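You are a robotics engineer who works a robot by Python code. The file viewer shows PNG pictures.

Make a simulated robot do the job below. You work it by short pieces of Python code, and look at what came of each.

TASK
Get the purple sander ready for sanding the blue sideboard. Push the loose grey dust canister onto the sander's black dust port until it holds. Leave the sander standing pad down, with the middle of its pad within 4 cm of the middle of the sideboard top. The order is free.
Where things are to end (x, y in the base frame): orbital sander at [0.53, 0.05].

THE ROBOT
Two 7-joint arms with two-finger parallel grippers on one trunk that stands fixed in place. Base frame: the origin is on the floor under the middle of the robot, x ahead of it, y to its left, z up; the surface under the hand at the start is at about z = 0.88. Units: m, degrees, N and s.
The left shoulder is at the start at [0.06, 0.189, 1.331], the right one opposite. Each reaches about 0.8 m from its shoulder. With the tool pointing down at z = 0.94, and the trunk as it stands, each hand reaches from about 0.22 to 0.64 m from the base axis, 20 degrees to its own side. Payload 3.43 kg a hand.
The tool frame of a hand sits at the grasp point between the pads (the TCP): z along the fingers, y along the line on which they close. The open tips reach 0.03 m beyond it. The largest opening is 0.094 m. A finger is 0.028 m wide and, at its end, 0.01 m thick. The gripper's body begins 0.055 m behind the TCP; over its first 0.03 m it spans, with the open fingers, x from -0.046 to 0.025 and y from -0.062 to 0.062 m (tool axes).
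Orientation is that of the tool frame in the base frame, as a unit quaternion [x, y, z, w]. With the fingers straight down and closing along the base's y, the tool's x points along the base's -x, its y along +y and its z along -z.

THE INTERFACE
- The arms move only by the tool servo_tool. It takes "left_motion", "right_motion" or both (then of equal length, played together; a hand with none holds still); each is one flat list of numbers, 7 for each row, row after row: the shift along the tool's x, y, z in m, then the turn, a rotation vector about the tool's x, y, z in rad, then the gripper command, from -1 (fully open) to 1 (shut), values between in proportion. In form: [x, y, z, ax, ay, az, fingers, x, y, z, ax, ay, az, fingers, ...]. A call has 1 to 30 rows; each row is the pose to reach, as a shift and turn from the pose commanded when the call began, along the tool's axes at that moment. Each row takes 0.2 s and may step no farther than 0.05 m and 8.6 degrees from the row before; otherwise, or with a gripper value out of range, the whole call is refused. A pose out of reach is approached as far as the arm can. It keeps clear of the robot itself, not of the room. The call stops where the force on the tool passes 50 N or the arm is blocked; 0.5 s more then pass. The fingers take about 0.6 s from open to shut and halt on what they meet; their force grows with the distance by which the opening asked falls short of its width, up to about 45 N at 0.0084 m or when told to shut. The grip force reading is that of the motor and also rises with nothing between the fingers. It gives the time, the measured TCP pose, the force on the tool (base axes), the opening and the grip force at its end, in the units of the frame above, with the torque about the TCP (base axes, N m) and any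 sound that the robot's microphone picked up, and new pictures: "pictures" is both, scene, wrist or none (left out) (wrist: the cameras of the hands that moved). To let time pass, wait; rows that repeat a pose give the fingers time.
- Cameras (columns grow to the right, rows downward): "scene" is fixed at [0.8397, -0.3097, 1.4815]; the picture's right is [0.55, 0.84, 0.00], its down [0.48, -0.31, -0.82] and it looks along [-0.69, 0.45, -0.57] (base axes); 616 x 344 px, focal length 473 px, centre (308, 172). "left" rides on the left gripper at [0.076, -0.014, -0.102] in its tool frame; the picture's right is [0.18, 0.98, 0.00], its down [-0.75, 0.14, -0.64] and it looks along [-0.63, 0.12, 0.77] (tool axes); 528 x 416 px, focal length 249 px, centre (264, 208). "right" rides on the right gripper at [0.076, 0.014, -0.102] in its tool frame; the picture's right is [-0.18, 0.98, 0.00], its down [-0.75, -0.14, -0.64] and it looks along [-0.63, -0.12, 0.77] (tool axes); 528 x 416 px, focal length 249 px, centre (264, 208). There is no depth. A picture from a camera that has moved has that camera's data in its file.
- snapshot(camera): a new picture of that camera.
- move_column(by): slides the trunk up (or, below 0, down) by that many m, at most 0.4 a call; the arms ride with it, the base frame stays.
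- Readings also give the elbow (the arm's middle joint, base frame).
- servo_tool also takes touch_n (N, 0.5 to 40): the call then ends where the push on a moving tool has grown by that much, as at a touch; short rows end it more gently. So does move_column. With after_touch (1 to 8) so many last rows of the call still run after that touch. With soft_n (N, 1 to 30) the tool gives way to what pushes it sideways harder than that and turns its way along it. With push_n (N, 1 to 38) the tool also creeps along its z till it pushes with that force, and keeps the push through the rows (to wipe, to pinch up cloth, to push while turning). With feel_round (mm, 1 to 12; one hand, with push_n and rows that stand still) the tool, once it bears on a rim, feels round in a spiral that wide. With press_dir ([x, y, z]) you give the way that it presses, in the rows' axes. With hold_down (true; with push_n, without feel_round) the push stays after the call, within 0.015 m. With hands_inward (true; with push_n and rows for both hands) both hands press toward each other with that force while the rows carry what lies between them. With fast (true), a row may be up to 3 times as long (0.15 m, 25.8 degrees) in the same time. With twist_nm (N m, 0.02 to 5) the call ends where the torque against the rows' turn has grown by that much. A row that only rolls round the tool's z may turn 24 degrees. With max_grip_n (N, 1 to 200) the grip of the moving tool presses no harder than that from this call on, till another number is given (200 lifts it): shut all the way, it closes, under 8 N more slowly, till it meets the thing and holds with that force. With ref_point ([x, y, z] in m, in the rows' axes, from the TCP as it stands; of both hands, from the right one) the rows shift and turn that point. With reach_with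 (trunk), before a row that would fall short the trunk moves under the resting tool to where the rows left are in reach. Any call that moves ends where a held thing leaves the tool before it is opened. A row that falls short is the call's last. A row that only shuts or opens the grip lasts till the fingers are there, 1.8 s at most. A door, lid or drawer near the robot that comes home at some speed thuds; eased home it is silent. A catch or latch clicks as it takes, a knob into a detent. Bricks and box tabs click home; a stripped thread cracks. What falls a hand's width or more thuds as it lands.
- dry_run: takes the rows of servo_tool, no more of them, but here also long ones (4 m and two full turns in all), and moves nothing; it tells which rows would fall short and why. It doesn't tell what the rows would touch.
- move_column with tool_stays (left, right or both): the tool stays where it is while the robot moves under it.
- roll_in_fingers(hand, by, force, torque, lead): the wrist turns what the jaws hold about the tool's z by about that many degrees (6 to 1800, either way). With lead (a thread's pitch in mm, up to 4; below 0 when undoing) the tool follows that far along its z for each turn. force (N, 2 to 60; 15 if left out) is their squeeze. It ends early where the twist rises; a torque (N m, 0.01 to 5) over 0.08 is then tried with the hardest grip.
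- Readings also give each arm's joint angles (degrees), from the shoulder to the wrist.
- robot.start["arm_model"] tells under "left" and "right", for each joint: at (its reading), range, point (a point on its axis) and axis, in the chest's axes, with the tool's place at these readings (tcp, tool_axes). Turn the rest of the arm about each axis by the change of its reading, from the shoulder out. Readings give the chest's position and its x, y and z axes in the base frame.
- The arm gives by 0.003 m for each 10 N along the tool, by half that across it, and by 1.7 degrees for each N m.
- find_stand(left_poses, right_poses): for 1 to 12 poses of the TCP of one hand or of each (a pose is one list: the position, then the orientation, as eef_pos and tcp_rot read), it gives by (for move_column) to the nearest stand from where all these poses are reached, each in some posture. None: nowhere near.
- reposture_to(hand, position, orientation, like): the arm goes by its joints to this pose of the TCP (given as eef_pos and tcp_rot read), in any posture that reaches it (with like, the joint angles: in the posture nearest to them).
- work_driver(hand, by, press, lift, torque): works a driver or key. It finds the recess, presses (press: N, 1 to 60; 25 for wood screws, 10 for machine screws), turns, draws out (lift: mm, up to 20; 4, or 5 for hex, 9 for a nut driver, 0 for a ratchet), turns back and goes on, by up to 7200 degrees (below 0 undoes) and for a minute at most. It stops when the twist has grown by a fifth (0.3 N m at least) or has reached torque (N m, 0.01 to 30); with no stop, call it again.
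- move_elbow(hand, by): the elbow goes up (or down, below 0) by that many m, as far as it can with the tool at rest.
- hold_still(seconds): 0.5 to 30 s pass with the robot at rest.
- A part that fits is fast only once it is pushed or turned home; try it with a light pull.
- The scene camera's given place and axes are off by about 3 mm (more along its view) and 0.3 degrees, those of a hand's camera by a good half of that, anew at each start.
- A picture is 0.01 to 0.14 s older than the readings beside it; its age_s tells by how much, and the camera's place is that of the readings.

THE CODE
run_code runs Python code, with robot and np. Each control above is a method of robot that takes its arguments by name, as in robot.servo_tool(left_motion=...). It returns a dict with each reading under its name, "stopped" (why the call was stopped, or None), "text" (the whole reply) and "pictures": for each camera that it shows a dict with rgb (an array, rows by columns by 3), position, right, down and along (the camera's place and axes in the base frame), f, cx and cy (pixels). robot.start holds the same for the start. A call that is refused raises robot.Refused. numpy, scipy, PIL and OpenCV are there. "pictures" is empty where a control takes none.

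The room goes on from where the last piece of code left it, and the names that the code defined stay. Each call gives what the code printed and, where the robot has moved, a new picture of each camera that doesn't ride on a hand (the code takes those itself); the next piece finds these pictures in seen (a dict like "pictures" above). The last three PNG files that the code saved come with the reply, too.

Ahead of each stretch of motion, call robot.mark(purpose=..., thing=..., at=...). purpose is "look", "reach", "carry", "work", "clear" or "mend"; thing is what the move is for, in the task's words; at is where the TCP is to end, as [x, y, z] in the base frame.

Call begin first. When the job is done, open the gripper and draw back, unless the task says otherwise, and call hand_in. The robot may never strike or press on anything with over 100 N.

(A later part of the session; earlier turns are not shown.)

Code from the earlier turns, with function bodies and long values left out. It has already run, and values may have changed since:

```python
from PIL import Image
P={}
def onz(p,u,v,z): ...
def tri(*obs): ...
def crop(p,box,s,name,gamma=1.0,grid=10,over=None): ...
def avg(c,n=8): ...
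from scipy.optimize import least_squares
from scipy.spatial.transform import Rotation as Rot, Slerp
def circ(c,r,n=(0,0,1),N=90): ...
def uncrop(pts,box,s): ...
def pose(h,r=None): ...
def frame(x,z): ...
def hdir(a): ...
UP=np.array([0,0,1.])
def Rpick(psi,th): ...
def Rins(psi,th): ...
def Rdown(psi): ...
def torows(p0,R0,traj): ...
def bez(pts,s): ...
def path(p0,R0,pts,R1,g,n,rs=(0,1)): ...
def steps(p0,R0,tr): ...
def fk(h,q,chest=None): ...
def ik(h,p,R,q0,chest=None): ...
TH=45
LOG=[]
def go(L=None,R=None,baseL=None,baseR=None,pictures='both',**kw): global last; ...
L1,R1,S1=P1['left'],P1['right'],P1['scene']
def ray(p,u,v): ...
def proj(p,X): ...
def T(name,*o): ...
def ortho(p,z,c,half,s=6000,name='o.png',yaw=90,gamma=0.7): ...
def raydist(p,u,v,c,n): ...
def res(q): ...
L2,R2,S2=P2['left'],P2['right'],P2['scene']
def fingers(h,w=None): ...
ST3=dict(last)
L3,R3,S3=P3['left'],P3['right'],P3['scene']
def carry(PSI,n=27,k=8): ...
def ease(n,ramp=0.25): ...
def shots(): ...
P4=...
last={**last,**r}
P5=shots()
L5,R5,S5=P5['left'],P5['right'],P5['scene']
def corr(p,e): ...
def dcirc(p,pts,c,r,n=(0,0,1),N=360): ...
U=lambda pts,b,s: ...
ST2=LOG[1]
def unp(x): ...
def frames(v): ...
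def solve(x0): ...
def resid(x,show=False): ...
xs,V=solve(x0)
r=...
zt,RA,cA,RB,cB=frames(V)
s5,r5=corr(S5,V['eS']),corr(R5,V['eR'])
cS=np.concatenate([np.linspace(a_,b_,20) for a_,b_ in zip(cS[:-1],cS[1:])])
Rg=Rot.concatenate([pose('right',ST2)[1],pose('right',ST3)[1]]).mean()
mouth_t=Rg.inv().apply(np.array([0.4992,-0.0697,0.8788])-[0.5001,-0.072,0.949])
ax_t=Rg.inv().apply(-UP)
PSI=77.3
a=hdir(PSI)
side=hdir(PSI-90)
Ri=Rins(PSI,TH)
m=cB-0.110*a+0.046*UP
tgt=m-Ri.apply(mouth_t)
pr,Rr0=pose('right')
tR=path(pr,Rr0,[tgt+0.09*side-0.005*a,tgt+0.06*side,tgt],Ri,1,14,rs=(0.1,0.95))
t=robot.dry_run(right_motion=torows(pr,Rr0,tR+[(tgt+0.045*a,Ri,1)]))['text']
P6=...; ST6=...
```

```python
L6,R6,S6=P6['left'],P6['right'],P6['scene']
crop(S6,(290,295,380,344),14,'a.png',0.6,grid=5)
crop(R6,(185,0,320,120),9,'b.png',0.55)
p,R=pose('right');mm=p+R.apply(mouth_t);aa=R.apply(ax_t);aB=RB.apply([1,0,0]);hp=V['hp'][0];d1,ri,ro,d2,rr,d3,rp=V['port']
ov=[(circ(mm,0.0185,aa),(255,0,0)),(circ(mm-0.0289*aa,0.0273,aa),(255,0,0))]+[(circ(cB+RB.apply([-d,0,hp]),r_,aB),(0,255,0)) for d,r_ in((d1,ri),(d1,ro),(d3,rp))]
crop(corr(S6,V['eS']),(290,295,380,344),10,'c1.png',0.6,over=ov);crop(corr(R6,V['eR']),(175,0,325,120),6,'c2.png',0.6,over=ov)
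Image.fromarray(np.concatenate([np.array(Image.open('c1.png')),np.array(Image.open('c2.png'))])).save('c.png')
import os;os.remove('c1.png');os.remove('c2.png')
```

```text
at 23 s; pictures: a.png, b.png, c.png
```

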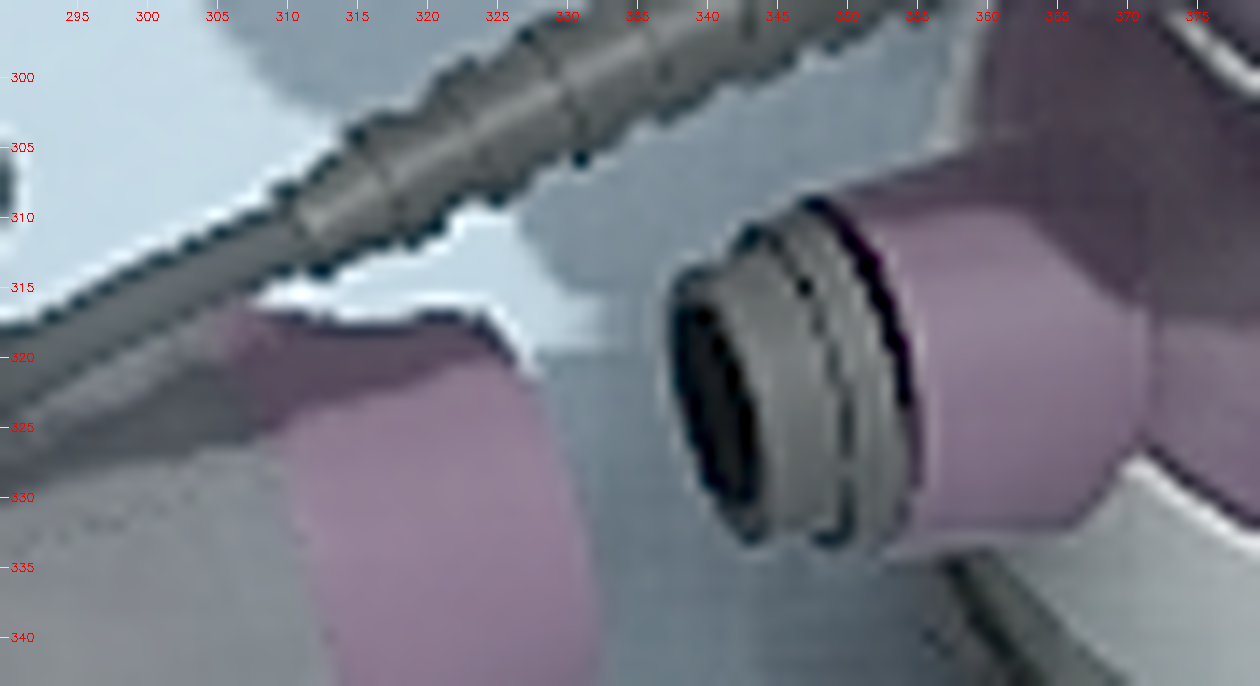

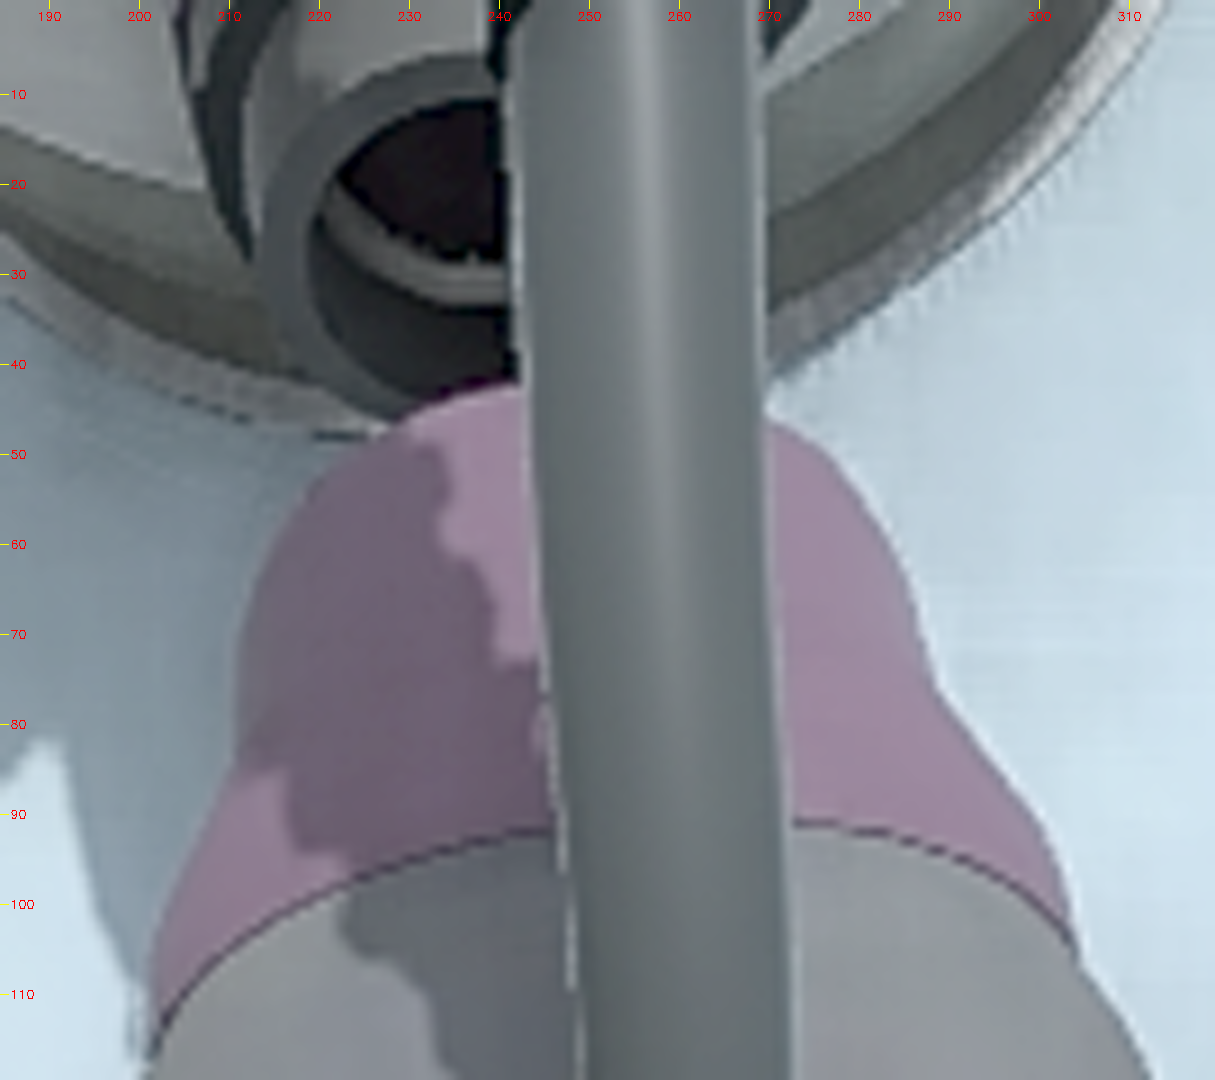

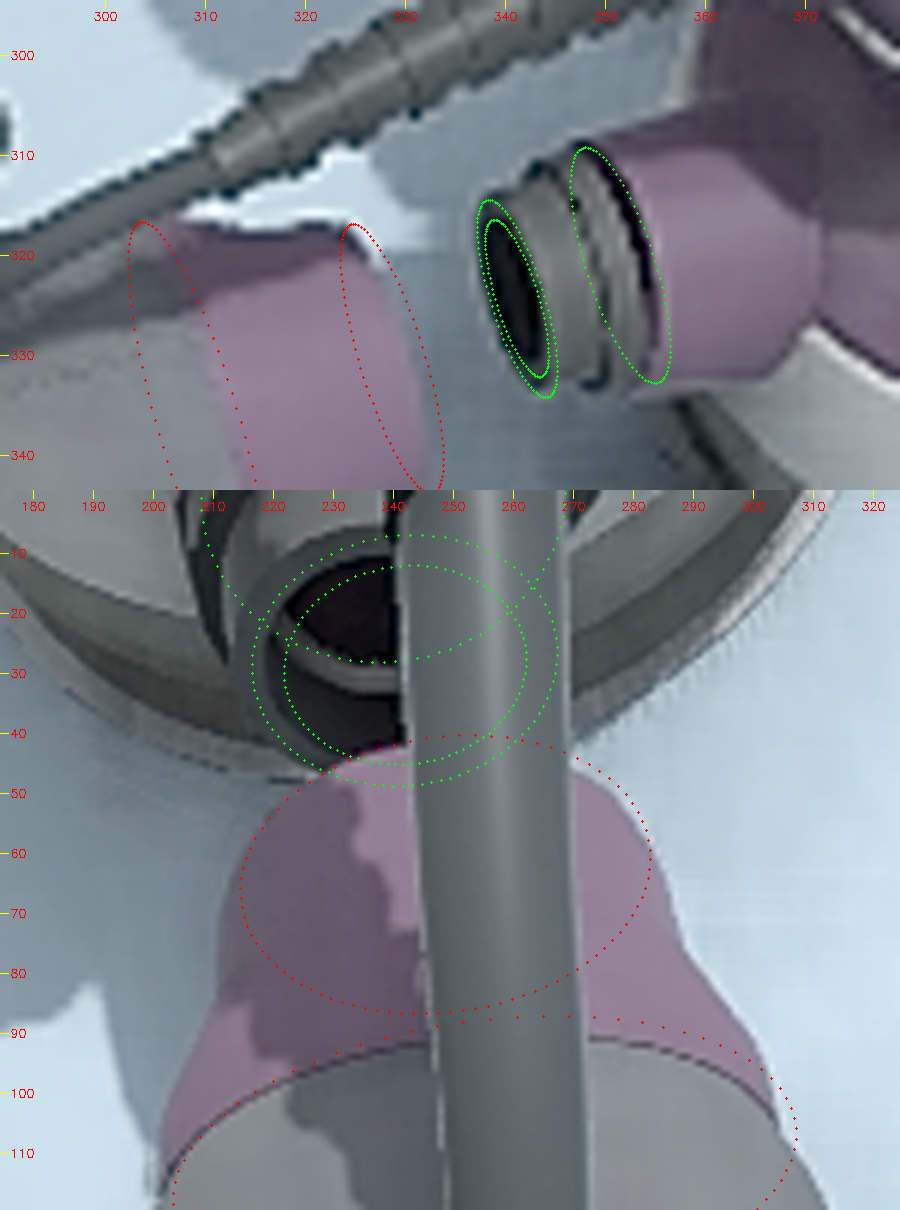

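```python
inR6=U([(480,98),(420,108),(370,138),(330,182),(309,240),(313,300),(345,355),(400,392)],(185,0),9)
outR6=U([(470,53),(400,62),(340,92),(290,145),(262,210),(262,295),(290,360),(350,410)],(185,0),9)
mR6=U([(255,585),(290,515),(340,460),(400,420),(460,393),(515,382),(775,418),(825,452),(870,510)],(185,0),9)
cR6=U([(160,1030),(200,972),(260,925),(340,883),(440,848),(540,831),(800,822),(880,832),(960,856),(1030,900),(1072,945)],(185,0),9)
inS6=U([(695,300),(722,318),(748,380),(762,450),(752,505),(722,485),(692,420),(678,350)],(290,295),14)
purS6=U([(825,200),(862,240),(893,300),(915,380),(920,470)],(290,295),14)
ringS6=U([(760,230),(795,268),(825,330),(846,410),(850,500)],(290,295),14)
mS6=U([(490,320),(520,360),(548,410),(575,480),(595,560),(602,630)],(290,295),14)
cS6=U([(225,345),(260,395),(290,460),(315,560),(335,660)],(290,295),14)
s6,r6=corr(S6,V['eS']),corr(R6,V['eR']);tip0=cB+RB.apply([-d1,0,hp]);Bm=np.stack([a,side,UP],1)
def loc(q):
    tip=tip0+Bm@q[:3];mo=mm+Bm@q[3:6];ac=aa+side*q[6]+UP*q[7];ac/=np.linalg.norm(ac)
    s=dict(s6);s['position']=s6['position']+q[8:11];k1=1+q[11];k2=1+q[12];ap=hdir(76.6)
    r=dcirc(r6,inR6,tip,ri*k1,ap)+dcirc(r6,outR6,tip,ro*k1,ap)+dcirc(s,inS6,tip,ri*k1,ap)+dcirc(s,purS6,tip+ap*(d1-d3),rp*k1,ap)+dcirc(s,ringS6,tip+ap*(d1-d2),rr*k1,ap)
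    cc_=mo-(0.0289+q[14])*ac
    r+=dcirc(r6,mR6,mo,0.0185*k2+q[13],ac)+dcirc(r6,cR6,cc_,0.0273*k2,ac)+dcirc(s,mS6,mo,0.0185*k2+q[13],ac)+dcirc(s,cS6,cc_,0.0273*k2,ac)
    return np.r_[np.array(r)/0.6,q[:6]/0.003,q[6:8]/0.012,q[8:11]/0.002,q[11:13]/0.02,q[13:15]/0.0006]
f=least_squares(loc,np.zeros(15),x_scale=0.001);q=f.x;print(q,np.sqrt(np.mean(f.fun**2)))
tip=tip0+Bm@q[:3];mo=mm+Bm@q[3:6];D=Bm.T@(tip-mo)
cov=np.linalg.inv(f.jac.T@f.jac);J=np.zeros((3,15));J[:,:3]=np.eye(3);J[:,3:6]=-np.eye(3)
print('tip',tip,'mouth',mo,'along,side,up',D,np.sqrt(np.diag(J@cov@J.T)),aa,np.rad2deg(np.arctan2(aa[1],aa[0])))
```

```text
[-0.0007 -0.0013  0.002  -0.0015 -0.0006  0.0014  0.0176 -0.001  -0.0001
 -0.0003  0.0009  0.0127 -0.0125  0.0003  0.    ] 0.5476320763222099
tip [ 0.5076 -0.0388  0.9288] mouth [ 0.5046 -0.0587  0.9251] along,side,up [ 0.0201 -0.0014  0.0037] [0.0005 0.0003 0.0008] [0.2234 0.9747 0.0025] 77.09183461004231
at 23 s; pictures: none, as the robot has not moved
```

```python
robot.mark(purpose='work',thing='purple sander (hold it down)',at=[float(v) for v in pose('left')[0]])
r=robot.servo_tool(left_motion=[0,0,0,0,0,0,1]*2,push_n=14,hold_down=True);print(r['left_ft_force'],r['left_eef_pos'],r['stopped']);last={**last,**r}
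ap=hdir(76.5);off=side*D[1]+UP*0.0032
cmd=(tgt.copy(),Ri)
ds=[0.002,0.006,0.010,0.014,0.017,0.020,0.023,0.026,0.029,0.032,0.035,0.038]
tR=[(tgt+ap*d+off*min(1,d/0.010),Ri,1) for d in ds]
robot.mark(purpose='work',thing='grey dust canister onto the black dust port',at=[float(v) for v in tR[-1][0]])
r=go(R=tR,baseR=cmd,touch_n=10)
print(Bm.T@(pose('right')[0]-pose('right',ST6)[0]))
P7={c:avg(c) for c in P};ST7=dict(last)
crop(P7['scene'],(290,280,400,344),11,'a.png',0.6,grid=5)
crop(P7['right'],(130,0,380,260),4,'b.png',0.6)
```

```text
[-0.4, 1.2, 2.7] [0.5328, 0.0635, 0.9884] None
time: 26.6
left_eef_pos: [0.5323, 0.0638, 0.9884]
left_tcp_rot: [0.78, 0.626, -0.005, 0.0]
left_ft_force: [-2.6, -1.6, 3.2]
left_still pressing with: 14
left_ft_torque: [-0.07, 0.3, -0.27]
left_width: 0.0779
left_gripper_force: 44.9
left_joint angles: [-14.6, 67.9, 5.5, 73.3, 1.0, 33.6, -88.7]
left_elbow: [0.3595, 0.1101, 1.4004]
right_eef_pos: [0.4933, -0.0968, 0.9305]
right_tcp_rot: [0.721, 0.578, 0.295, -0.241]
right_ft_force: [1.0, -1.9, 3.1]
right_ft_torque: [-0.17, 0.34, 0.24]
right_width: 0.0619
right_gripper_force: 44.5
right_joint angles: [6.8, 67.7, 32.2, 64.5, 79.6, 45.4, 22.5]
right_elbow: [0.3559, -0.2244, 1.328]
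right joints allow a turn about the tool's z of: [150.0, -220.0]
trunk travel left (down, up): [-0.902, 0.088]
chest position: [0.0044, -0.0013, 1.3303]
chest axes: [[1.0, 0.0003, -0.0021], [-0.0003, 1.0, 0.0006], [0.0021, -0.0006, 1.0]]
heard: snap
stopped in row 12 (right hand): the force on the tool changed by as much as was asked; the commanded pose now lies on the row's line, as far along as the tool got
[ 0.0291 -0.001   0.0054]
at 27 s; pictures: scene, a.png, b.png
```

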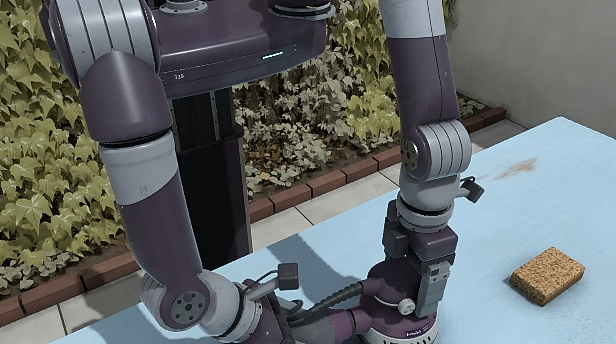

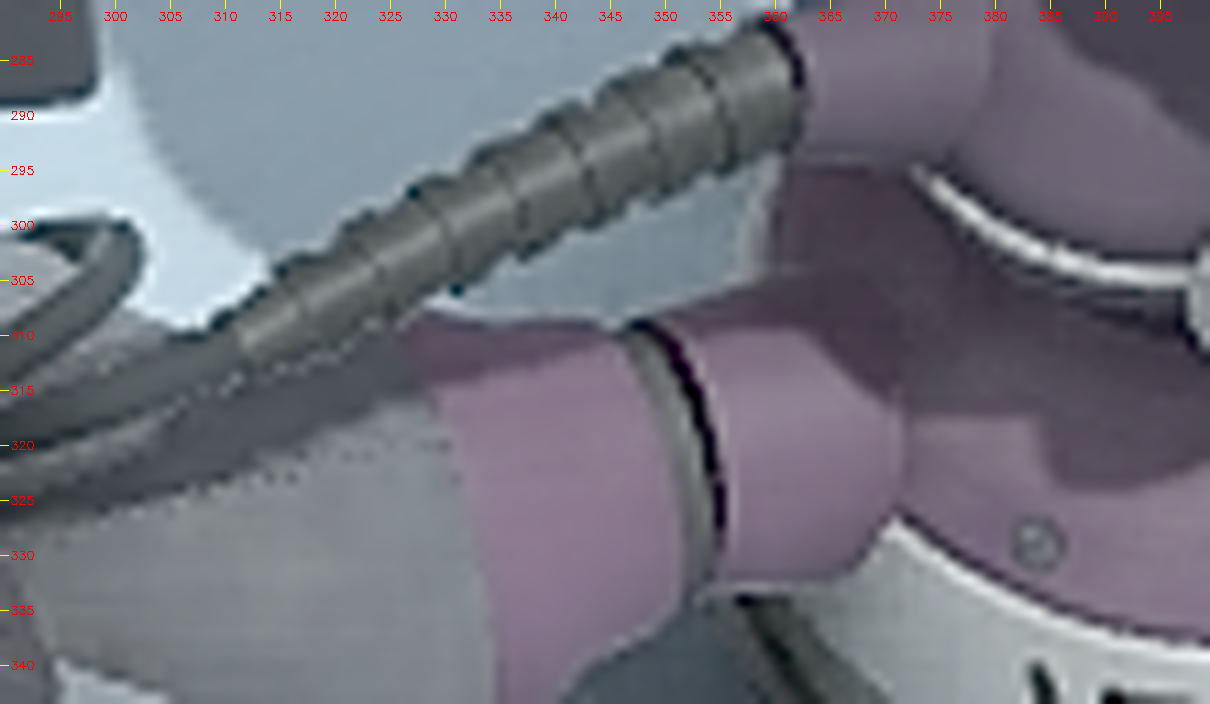

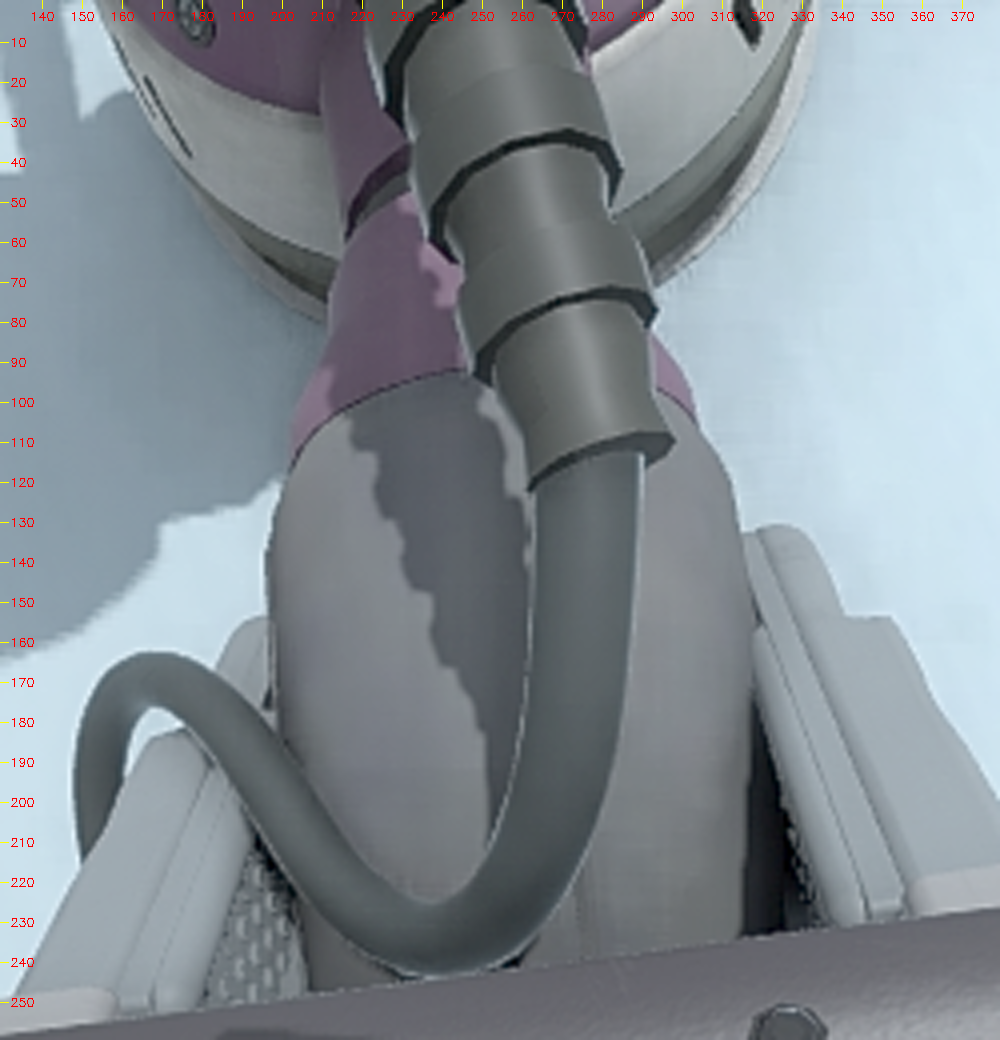

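```python
p7,Q7=pose('right')
robot.mark(purpose='work',thing='grey dust canister (press home)',at=[float(v) for v in p7+0.004*ap])
pd=[float(v) for v in Q7.inv().apply(ap)]
r=robot.servo_tool(right_motion=[0,0,0,0,0,0,1]*6,push_n=22,press_dir=pd);last={**last,**r};print(r['text'])
print(Bm.T@(pose('right')[0]-p7))
P8={c:avg(c,3) for c in P};ST8=dict(last)
crop(P8['scene'],(290,280,400,344),11,'a.png',0.6,grid=5)
crop(P8['right'],(130,0,380,260),4,'b.png',0.6)
```

```text
time: 28.2
left_eef_pos: [0.5326, 0.0649, 0.9886]
left_tcp_rot: [0.78, 0.626, -0.004, -0.001]
left_ft_force: [1.5, 10.8, 2.2]
left_mean force: [0.74, 7.8, 2.66]
left_still pressing with: 14
left_ft_torque: [0.04, 0.32, -0.13]
left_width: 0.0779
left_gripper_force: 44.9
left_joint angles: [-14.3, 67.9, 5.5, 73.3, 0.9, 33.6, -89.0]
left_elbow: [0.3623, 0.1092, 1.401]
right_eef_pos: [0.4931, -0.095, 0.9305]
right_tcp_rot: [0.721, 0.578, 0.295, -0.241]
right_ft_force: [-5.2, -20.2, 1.3]
right_mean force: [-3.84, -16.67, 2.12]
right_ft_torque: [-0.1, 0.1, 0.23]
right_width: 0.0615
right_gripper_force: 43.4
right_joint angles: [6.4, 67.7, 32.2, 64.4, 79.8, 45.3, 22.7]
right_elbow: [0.3548, -0.2215, 1.3268]
right joints allow a turn about the tool's z of: [150.0, -220.0]
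trunk travel left (down, up): [-0.902, 0.088]
chest position: [0.002, -0.0033, 1.329]
chest axes: [[1.0, 0.0, -0.0017], [0.0, 1.0, 0.002], [0.0017, -0.002, 1.0]]
[ 0.0017 -0.0006  0.    ]
at 28 s; pictures: scene, a.png, b.png
```

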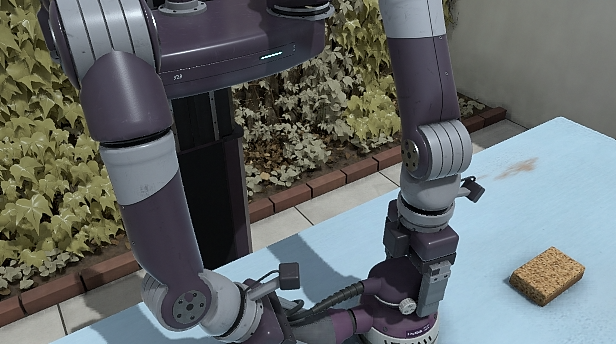

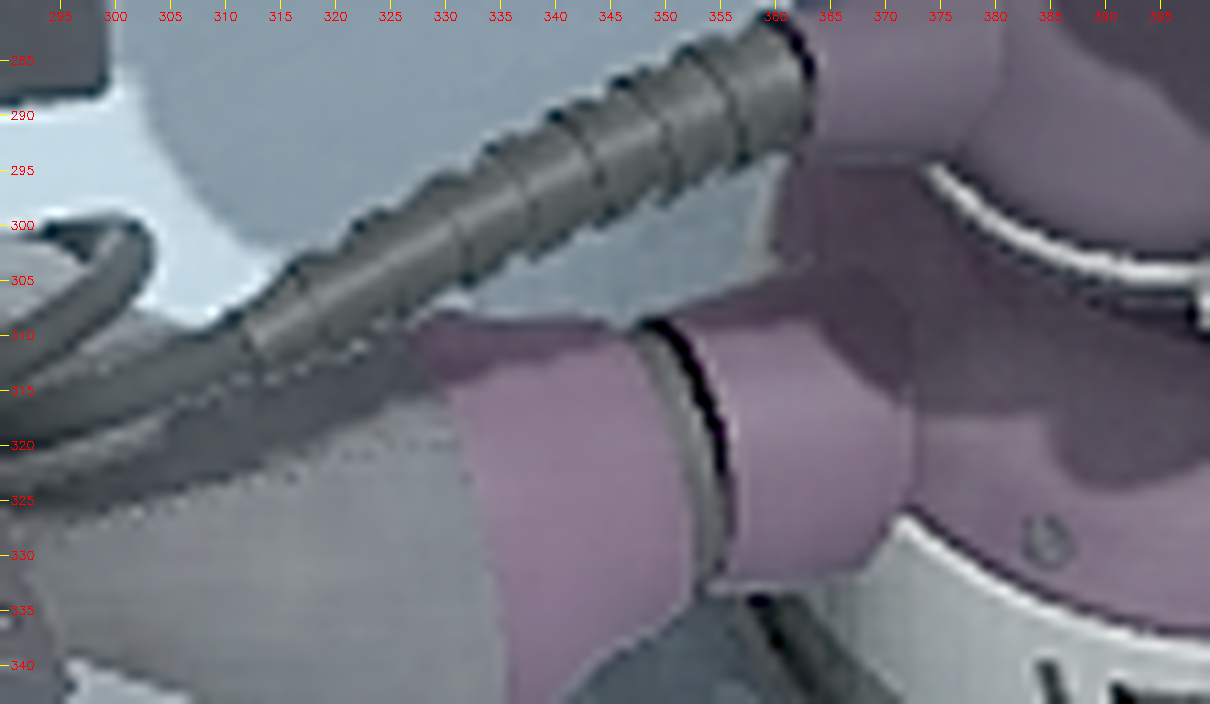

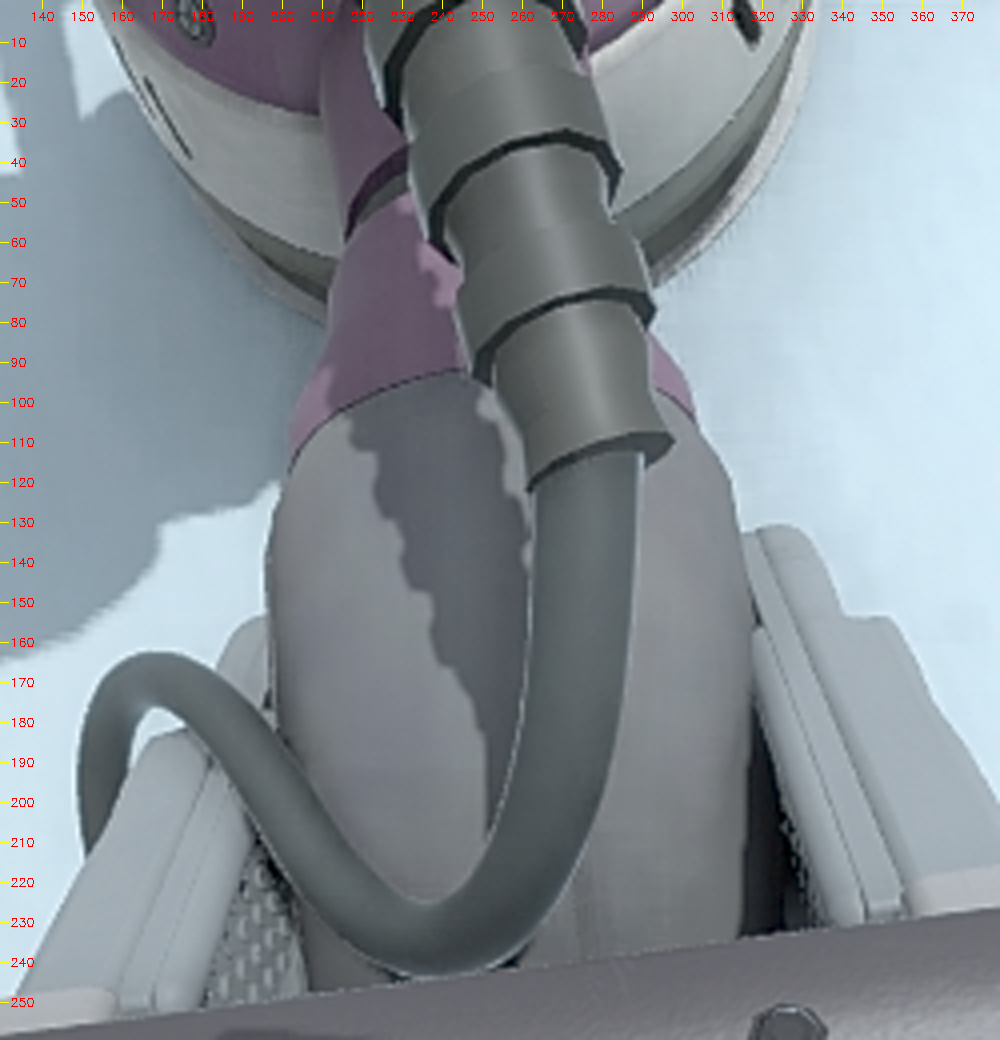

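```python
p8,Q8=pose('right')
robot.mark(purpose='work',thing='grey dust canister (light pull to check)',at=[float(v) for v in p8-0.003*ap])
r=go(R=[(p8-ap*d,Q8,1) for d in(0.002,0.004,0.006,0.0075,0.0075,0.0075)],pictures='none')
print(Bm.T@(pose('right')[0]-p7),Bm.T@np.array(r['right_ft_force']))
P9={c:avg(c,3) for c in P};ST9=dict(last)
crop(P9['scene'],(290,280,400,344),11,'a.png',0.6,grid=5)
crop(P9['right'],(130,0,380,260),4,'b.png',0.6)
```

```text
time: 29.6
left_eef_pos: [0.533, 0.0648, 0.9886]
left_tcp_rot: [0.781, 0.625, -0.004, -0.001]
left_ft_force: [-0.3, 3.1, 3.7]
left_mean force: [0.41, 4.23, 2.9]
left_still pressing with: 14
left_ft_torque: [0.02, 0.32, -0.26]
left_width: 0.0779
left_gripper_force: 45.0
left_joint angles: [-14.6, 67.9, 5.5, 73.3, 0.7, 33.6, -88.6]
left_elbow: [0.3586, 0.1122, 1.4032]
right_eef_pos: [0.4932, -0.095, 0.9304]
right_tcp_rot: [0.721, 0.578, 0.296, -0.241]
right_ft_force: [1.2, -2.1, 3.5]
right_mean force: [-0.03, -3.98, 2.9]
right_ft_torque: [-0.09, 0.21, 0.22]
right_width: 0.0615
right_gripper_force: 43.1
right_joint angles: [6.7, 67.7, 32.3, 64.4, 79.9, 45.4, 22.4]
right_elbow: [0.355, -0.2233, 1.3279]
right joints allow a turn about the tool's z of: [150.0, -220.0]
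trunk travel left (down, up): [-0.902, 0.088]
chest position: [0.0025, -0.0007, 1.3305]
chest axes: [[1.0, 0.0001, -0.0022], [-0.0001, 1.0, 0.0003], [0.0022, -0.0003, 1.0]]
[ 0.0017 -0.0005 -0.0001] [-1.7848  1.6323  3.5   ]
at 30 s; pictures: scene, a.png, b.png
```

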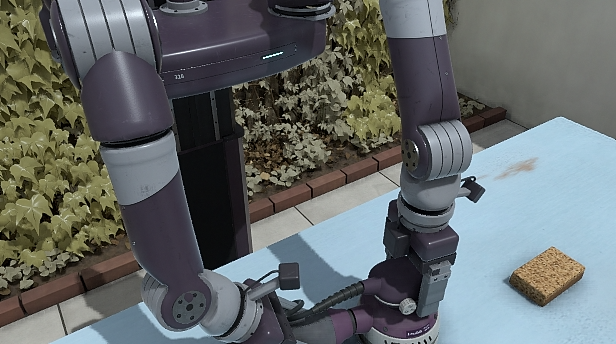

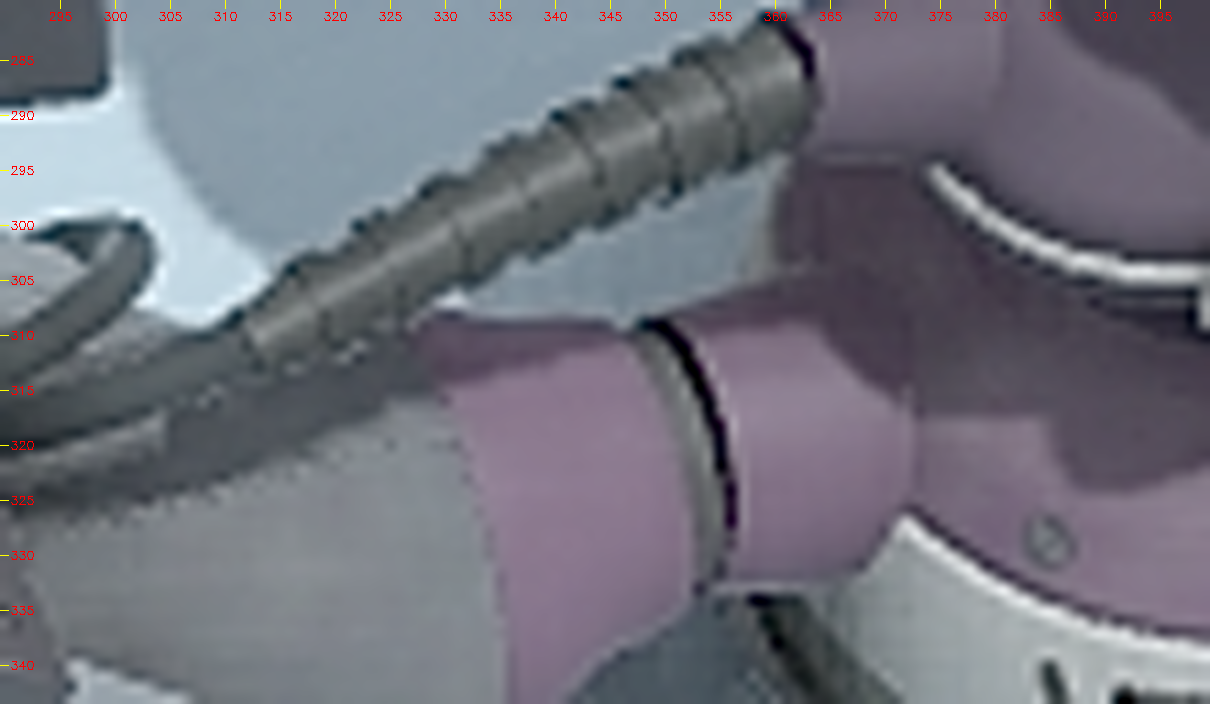

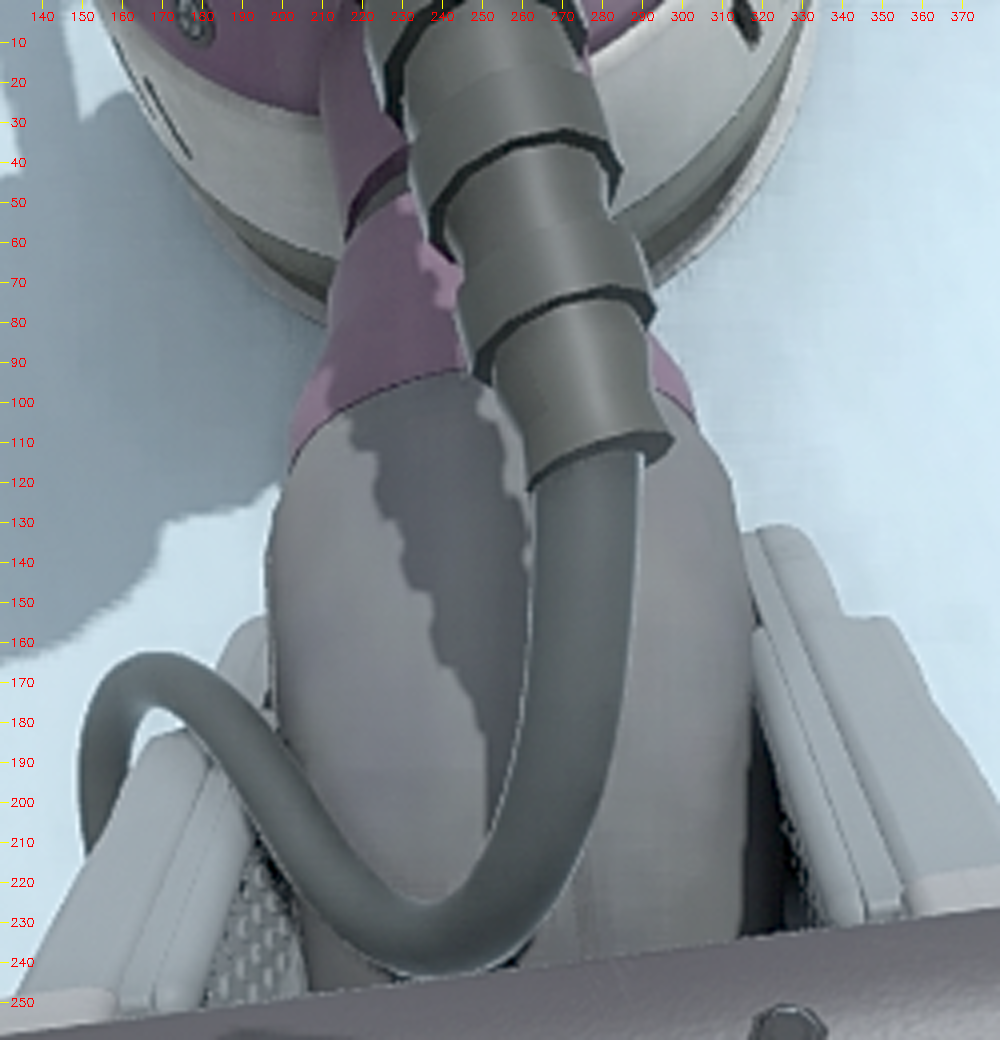

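```python
p9,Q9=pose('right')
r=go(R=[(p9-ap*d,Q9,1) for d in(0.0016,0.0032,0.0032,0.0032)],pictures='none')
print(Bm.T@(pose('right')[0]-p7),Bm.T@np.array(r['right_ft_force']))
P10={c:avg(c,3) for c in P};ST10=dict(last)
crop(P10['scene'],(230,250,400,344),7,'a.png',0.6,grid=10)
crop(P10['right'],(100,0,380,280),4,'b.png',0.6)
```

```text
time: 30.5
left_eef_pos: [0.5326, 0.065, 0.9889]
left_tcp_rot: [0.781, 0.625, -0.004, 0.001]
left_ft_force: [0.4, -1.2, 3.5]
left_mean force: [0.48, -0.87, 3.5]
left_still pressing with: 14
left_ft_torque: [0.11, 0.18, -0.22]
left_width: 0.0779
left_gripper_force: 45.2
left_joint angles: [-14.7, 67.8, 5.5, 73.4, 0.6, 33.4, -88.4]
left_elbow: [0.3572, 0.1115, 1.4038]
right_eef_pos: [0.4937, -0.0953, 0.9298]
right_tcp_rot: [0.722, 0.578, 0.297, -0.24]
right_ft_force: [2.5, 5.7, 4.4]
right_mean force: [2.51, 5.53, 2.58]
right_ft_torque: [-0.13, 0.17, 0.18]
right_width: 0.0615
right_gripper_force: 43.3
right_joint angles: [6.9, 67.7, 32.4, 64.3, 79.9, 45.5, 22.1]
right_elbow: [0.3547, -0.2261, 1.3292]
right joints allow a turn about the tool's z of: [150.0, -220.0]
trunk travel left (down, up): [-0.902, 0.088]
chest position: [0.0032, 0.0004, 1.3294]
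chest axes: [[1.0, 0.0002, -0.0025], [-0.0002, 1.0, -0.0003], [0.0025, 0.0003, 1.0]]
[ 0.0016  0.0001 -0.0007] [6.1102 1.1857 4.4   ]
at 31 s; pictures: scene, a.png, b.png
```

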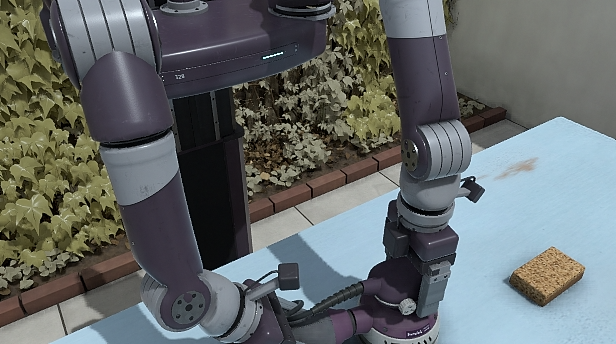

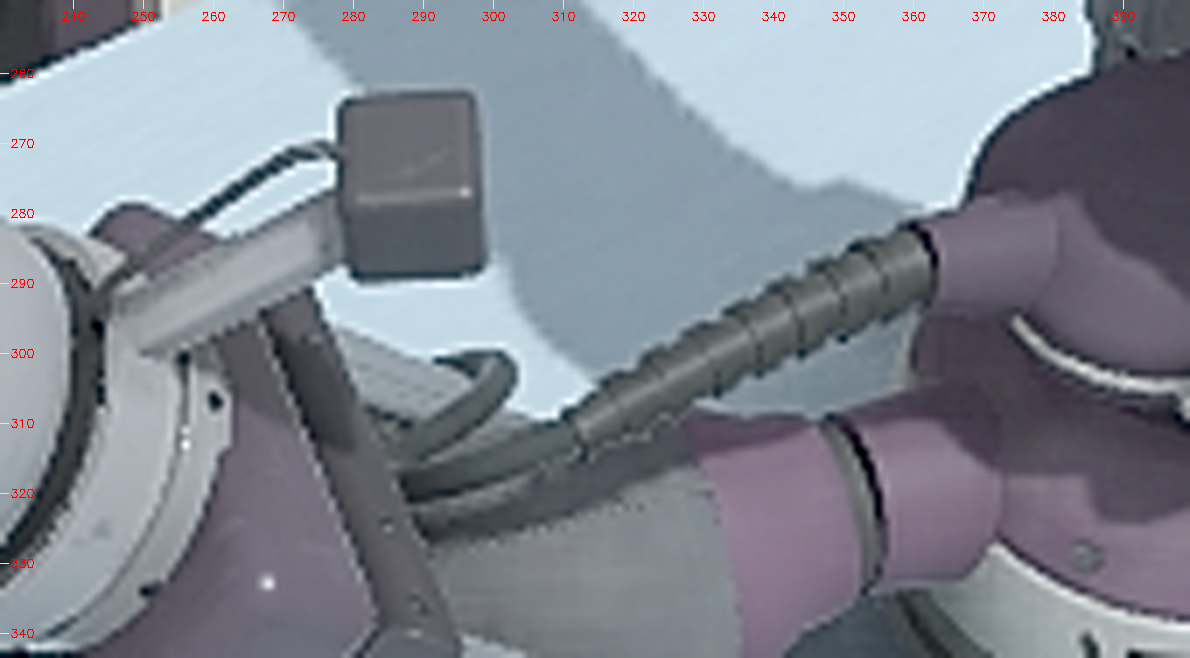

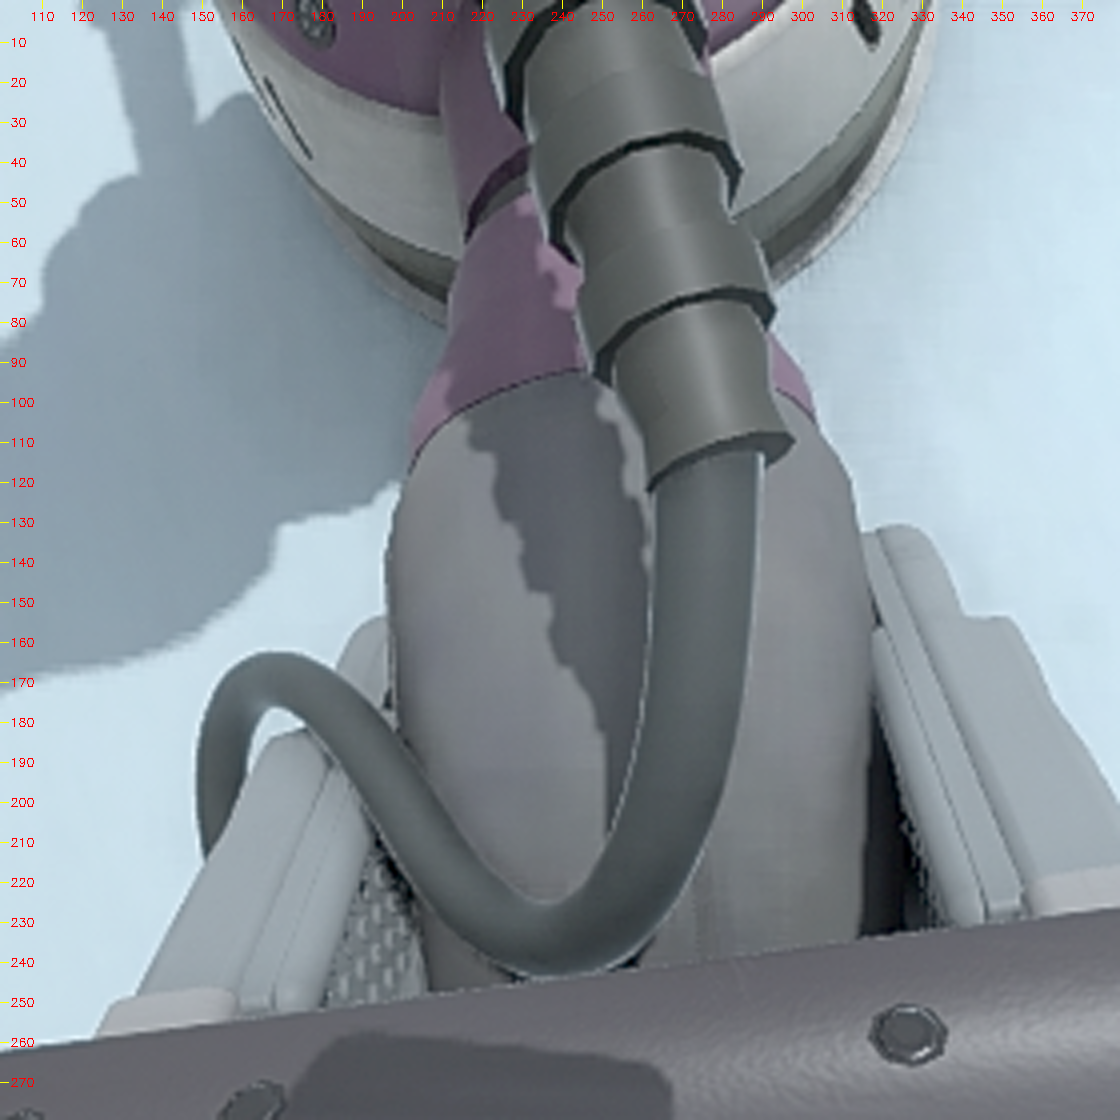

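```python
p,Q=pose('right')
q0=p+0.002*ap+0.0005*UP
end=p-0.125*ap+0.115*UP+0.01*side
tR=[(q0,Q,1),(q0,Q,-0.7),(q0,Q,-0.7)]
w_=path(q0,Q,[q0-0.05*ap+0.035*UP,q0-0.10*ap+0.07*UP,end],Rins(72,38),-0.7,11,rs=(0.5,1))
w_=[(a_,b_,-0.7 if i<6 else -1) for i,(a_,b_,_) in enumerate(w_)]
tR+=w_
t=robot.dry_run(right_motion=torows(p,Q,tR))['text'];print(t)
if t.startswith('every'):
    robot.mark(purpose='clear',thing='grey dust canister',at=[float(v) for v in end])
    go(R=tR)
    P11=shots()
```

```text
every row is in reach
time: 34.4
left_eef_pos: [0.5321, 0.065, 0.9887]
left_tcp_rot: [0.777, 0.629, -0.004, 0.001]
left_ft_force: [0.4, 2.7, 3.5]
left_still pressing with: 14
left_ft_torque: [0.03, 0.27, 0.03]
left_width: 0.0779
left_gripper_force: 44.9
left_joint angles: [-14.6, 67.8, 5.6, 73.5, 0.8, 33.3, -88.2]
left_elbow: [0.3584, 0.1104, 1.3998]
right_eef_pos: [0.4716, -0.2229, 1.043]
right_tcp_rot: [0.762, 0.558, 0.265, -0.194]
right_ft_force: [-0.9, 0.2, -0.2]
right_ft_torque: [-0.02, 0.05, -0.02]
right_width: 0.0937
right_gripper_force: 0.0
right_joint angles: [22.5, 44.7, 31.5, 83.2, 62.4, 44.2, 29.9]
right_elbow: [0.3098, -0.2955, 1.4476]
right joints allow a turn about the tool's z of: [140.0, -220.0]
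trunk travel left (down, up): [-0.902, 0.088]
chest position: [0.0031, -0.0016, 1.3294]
chest axes: [[1.0, 0.0, -0.0023], [0.0, 1.0, 0.0004], [0.0023, -0.0004, 1.0]]
at 34 s; pictures: scene, scene1.png, left1.png, right1.png
```

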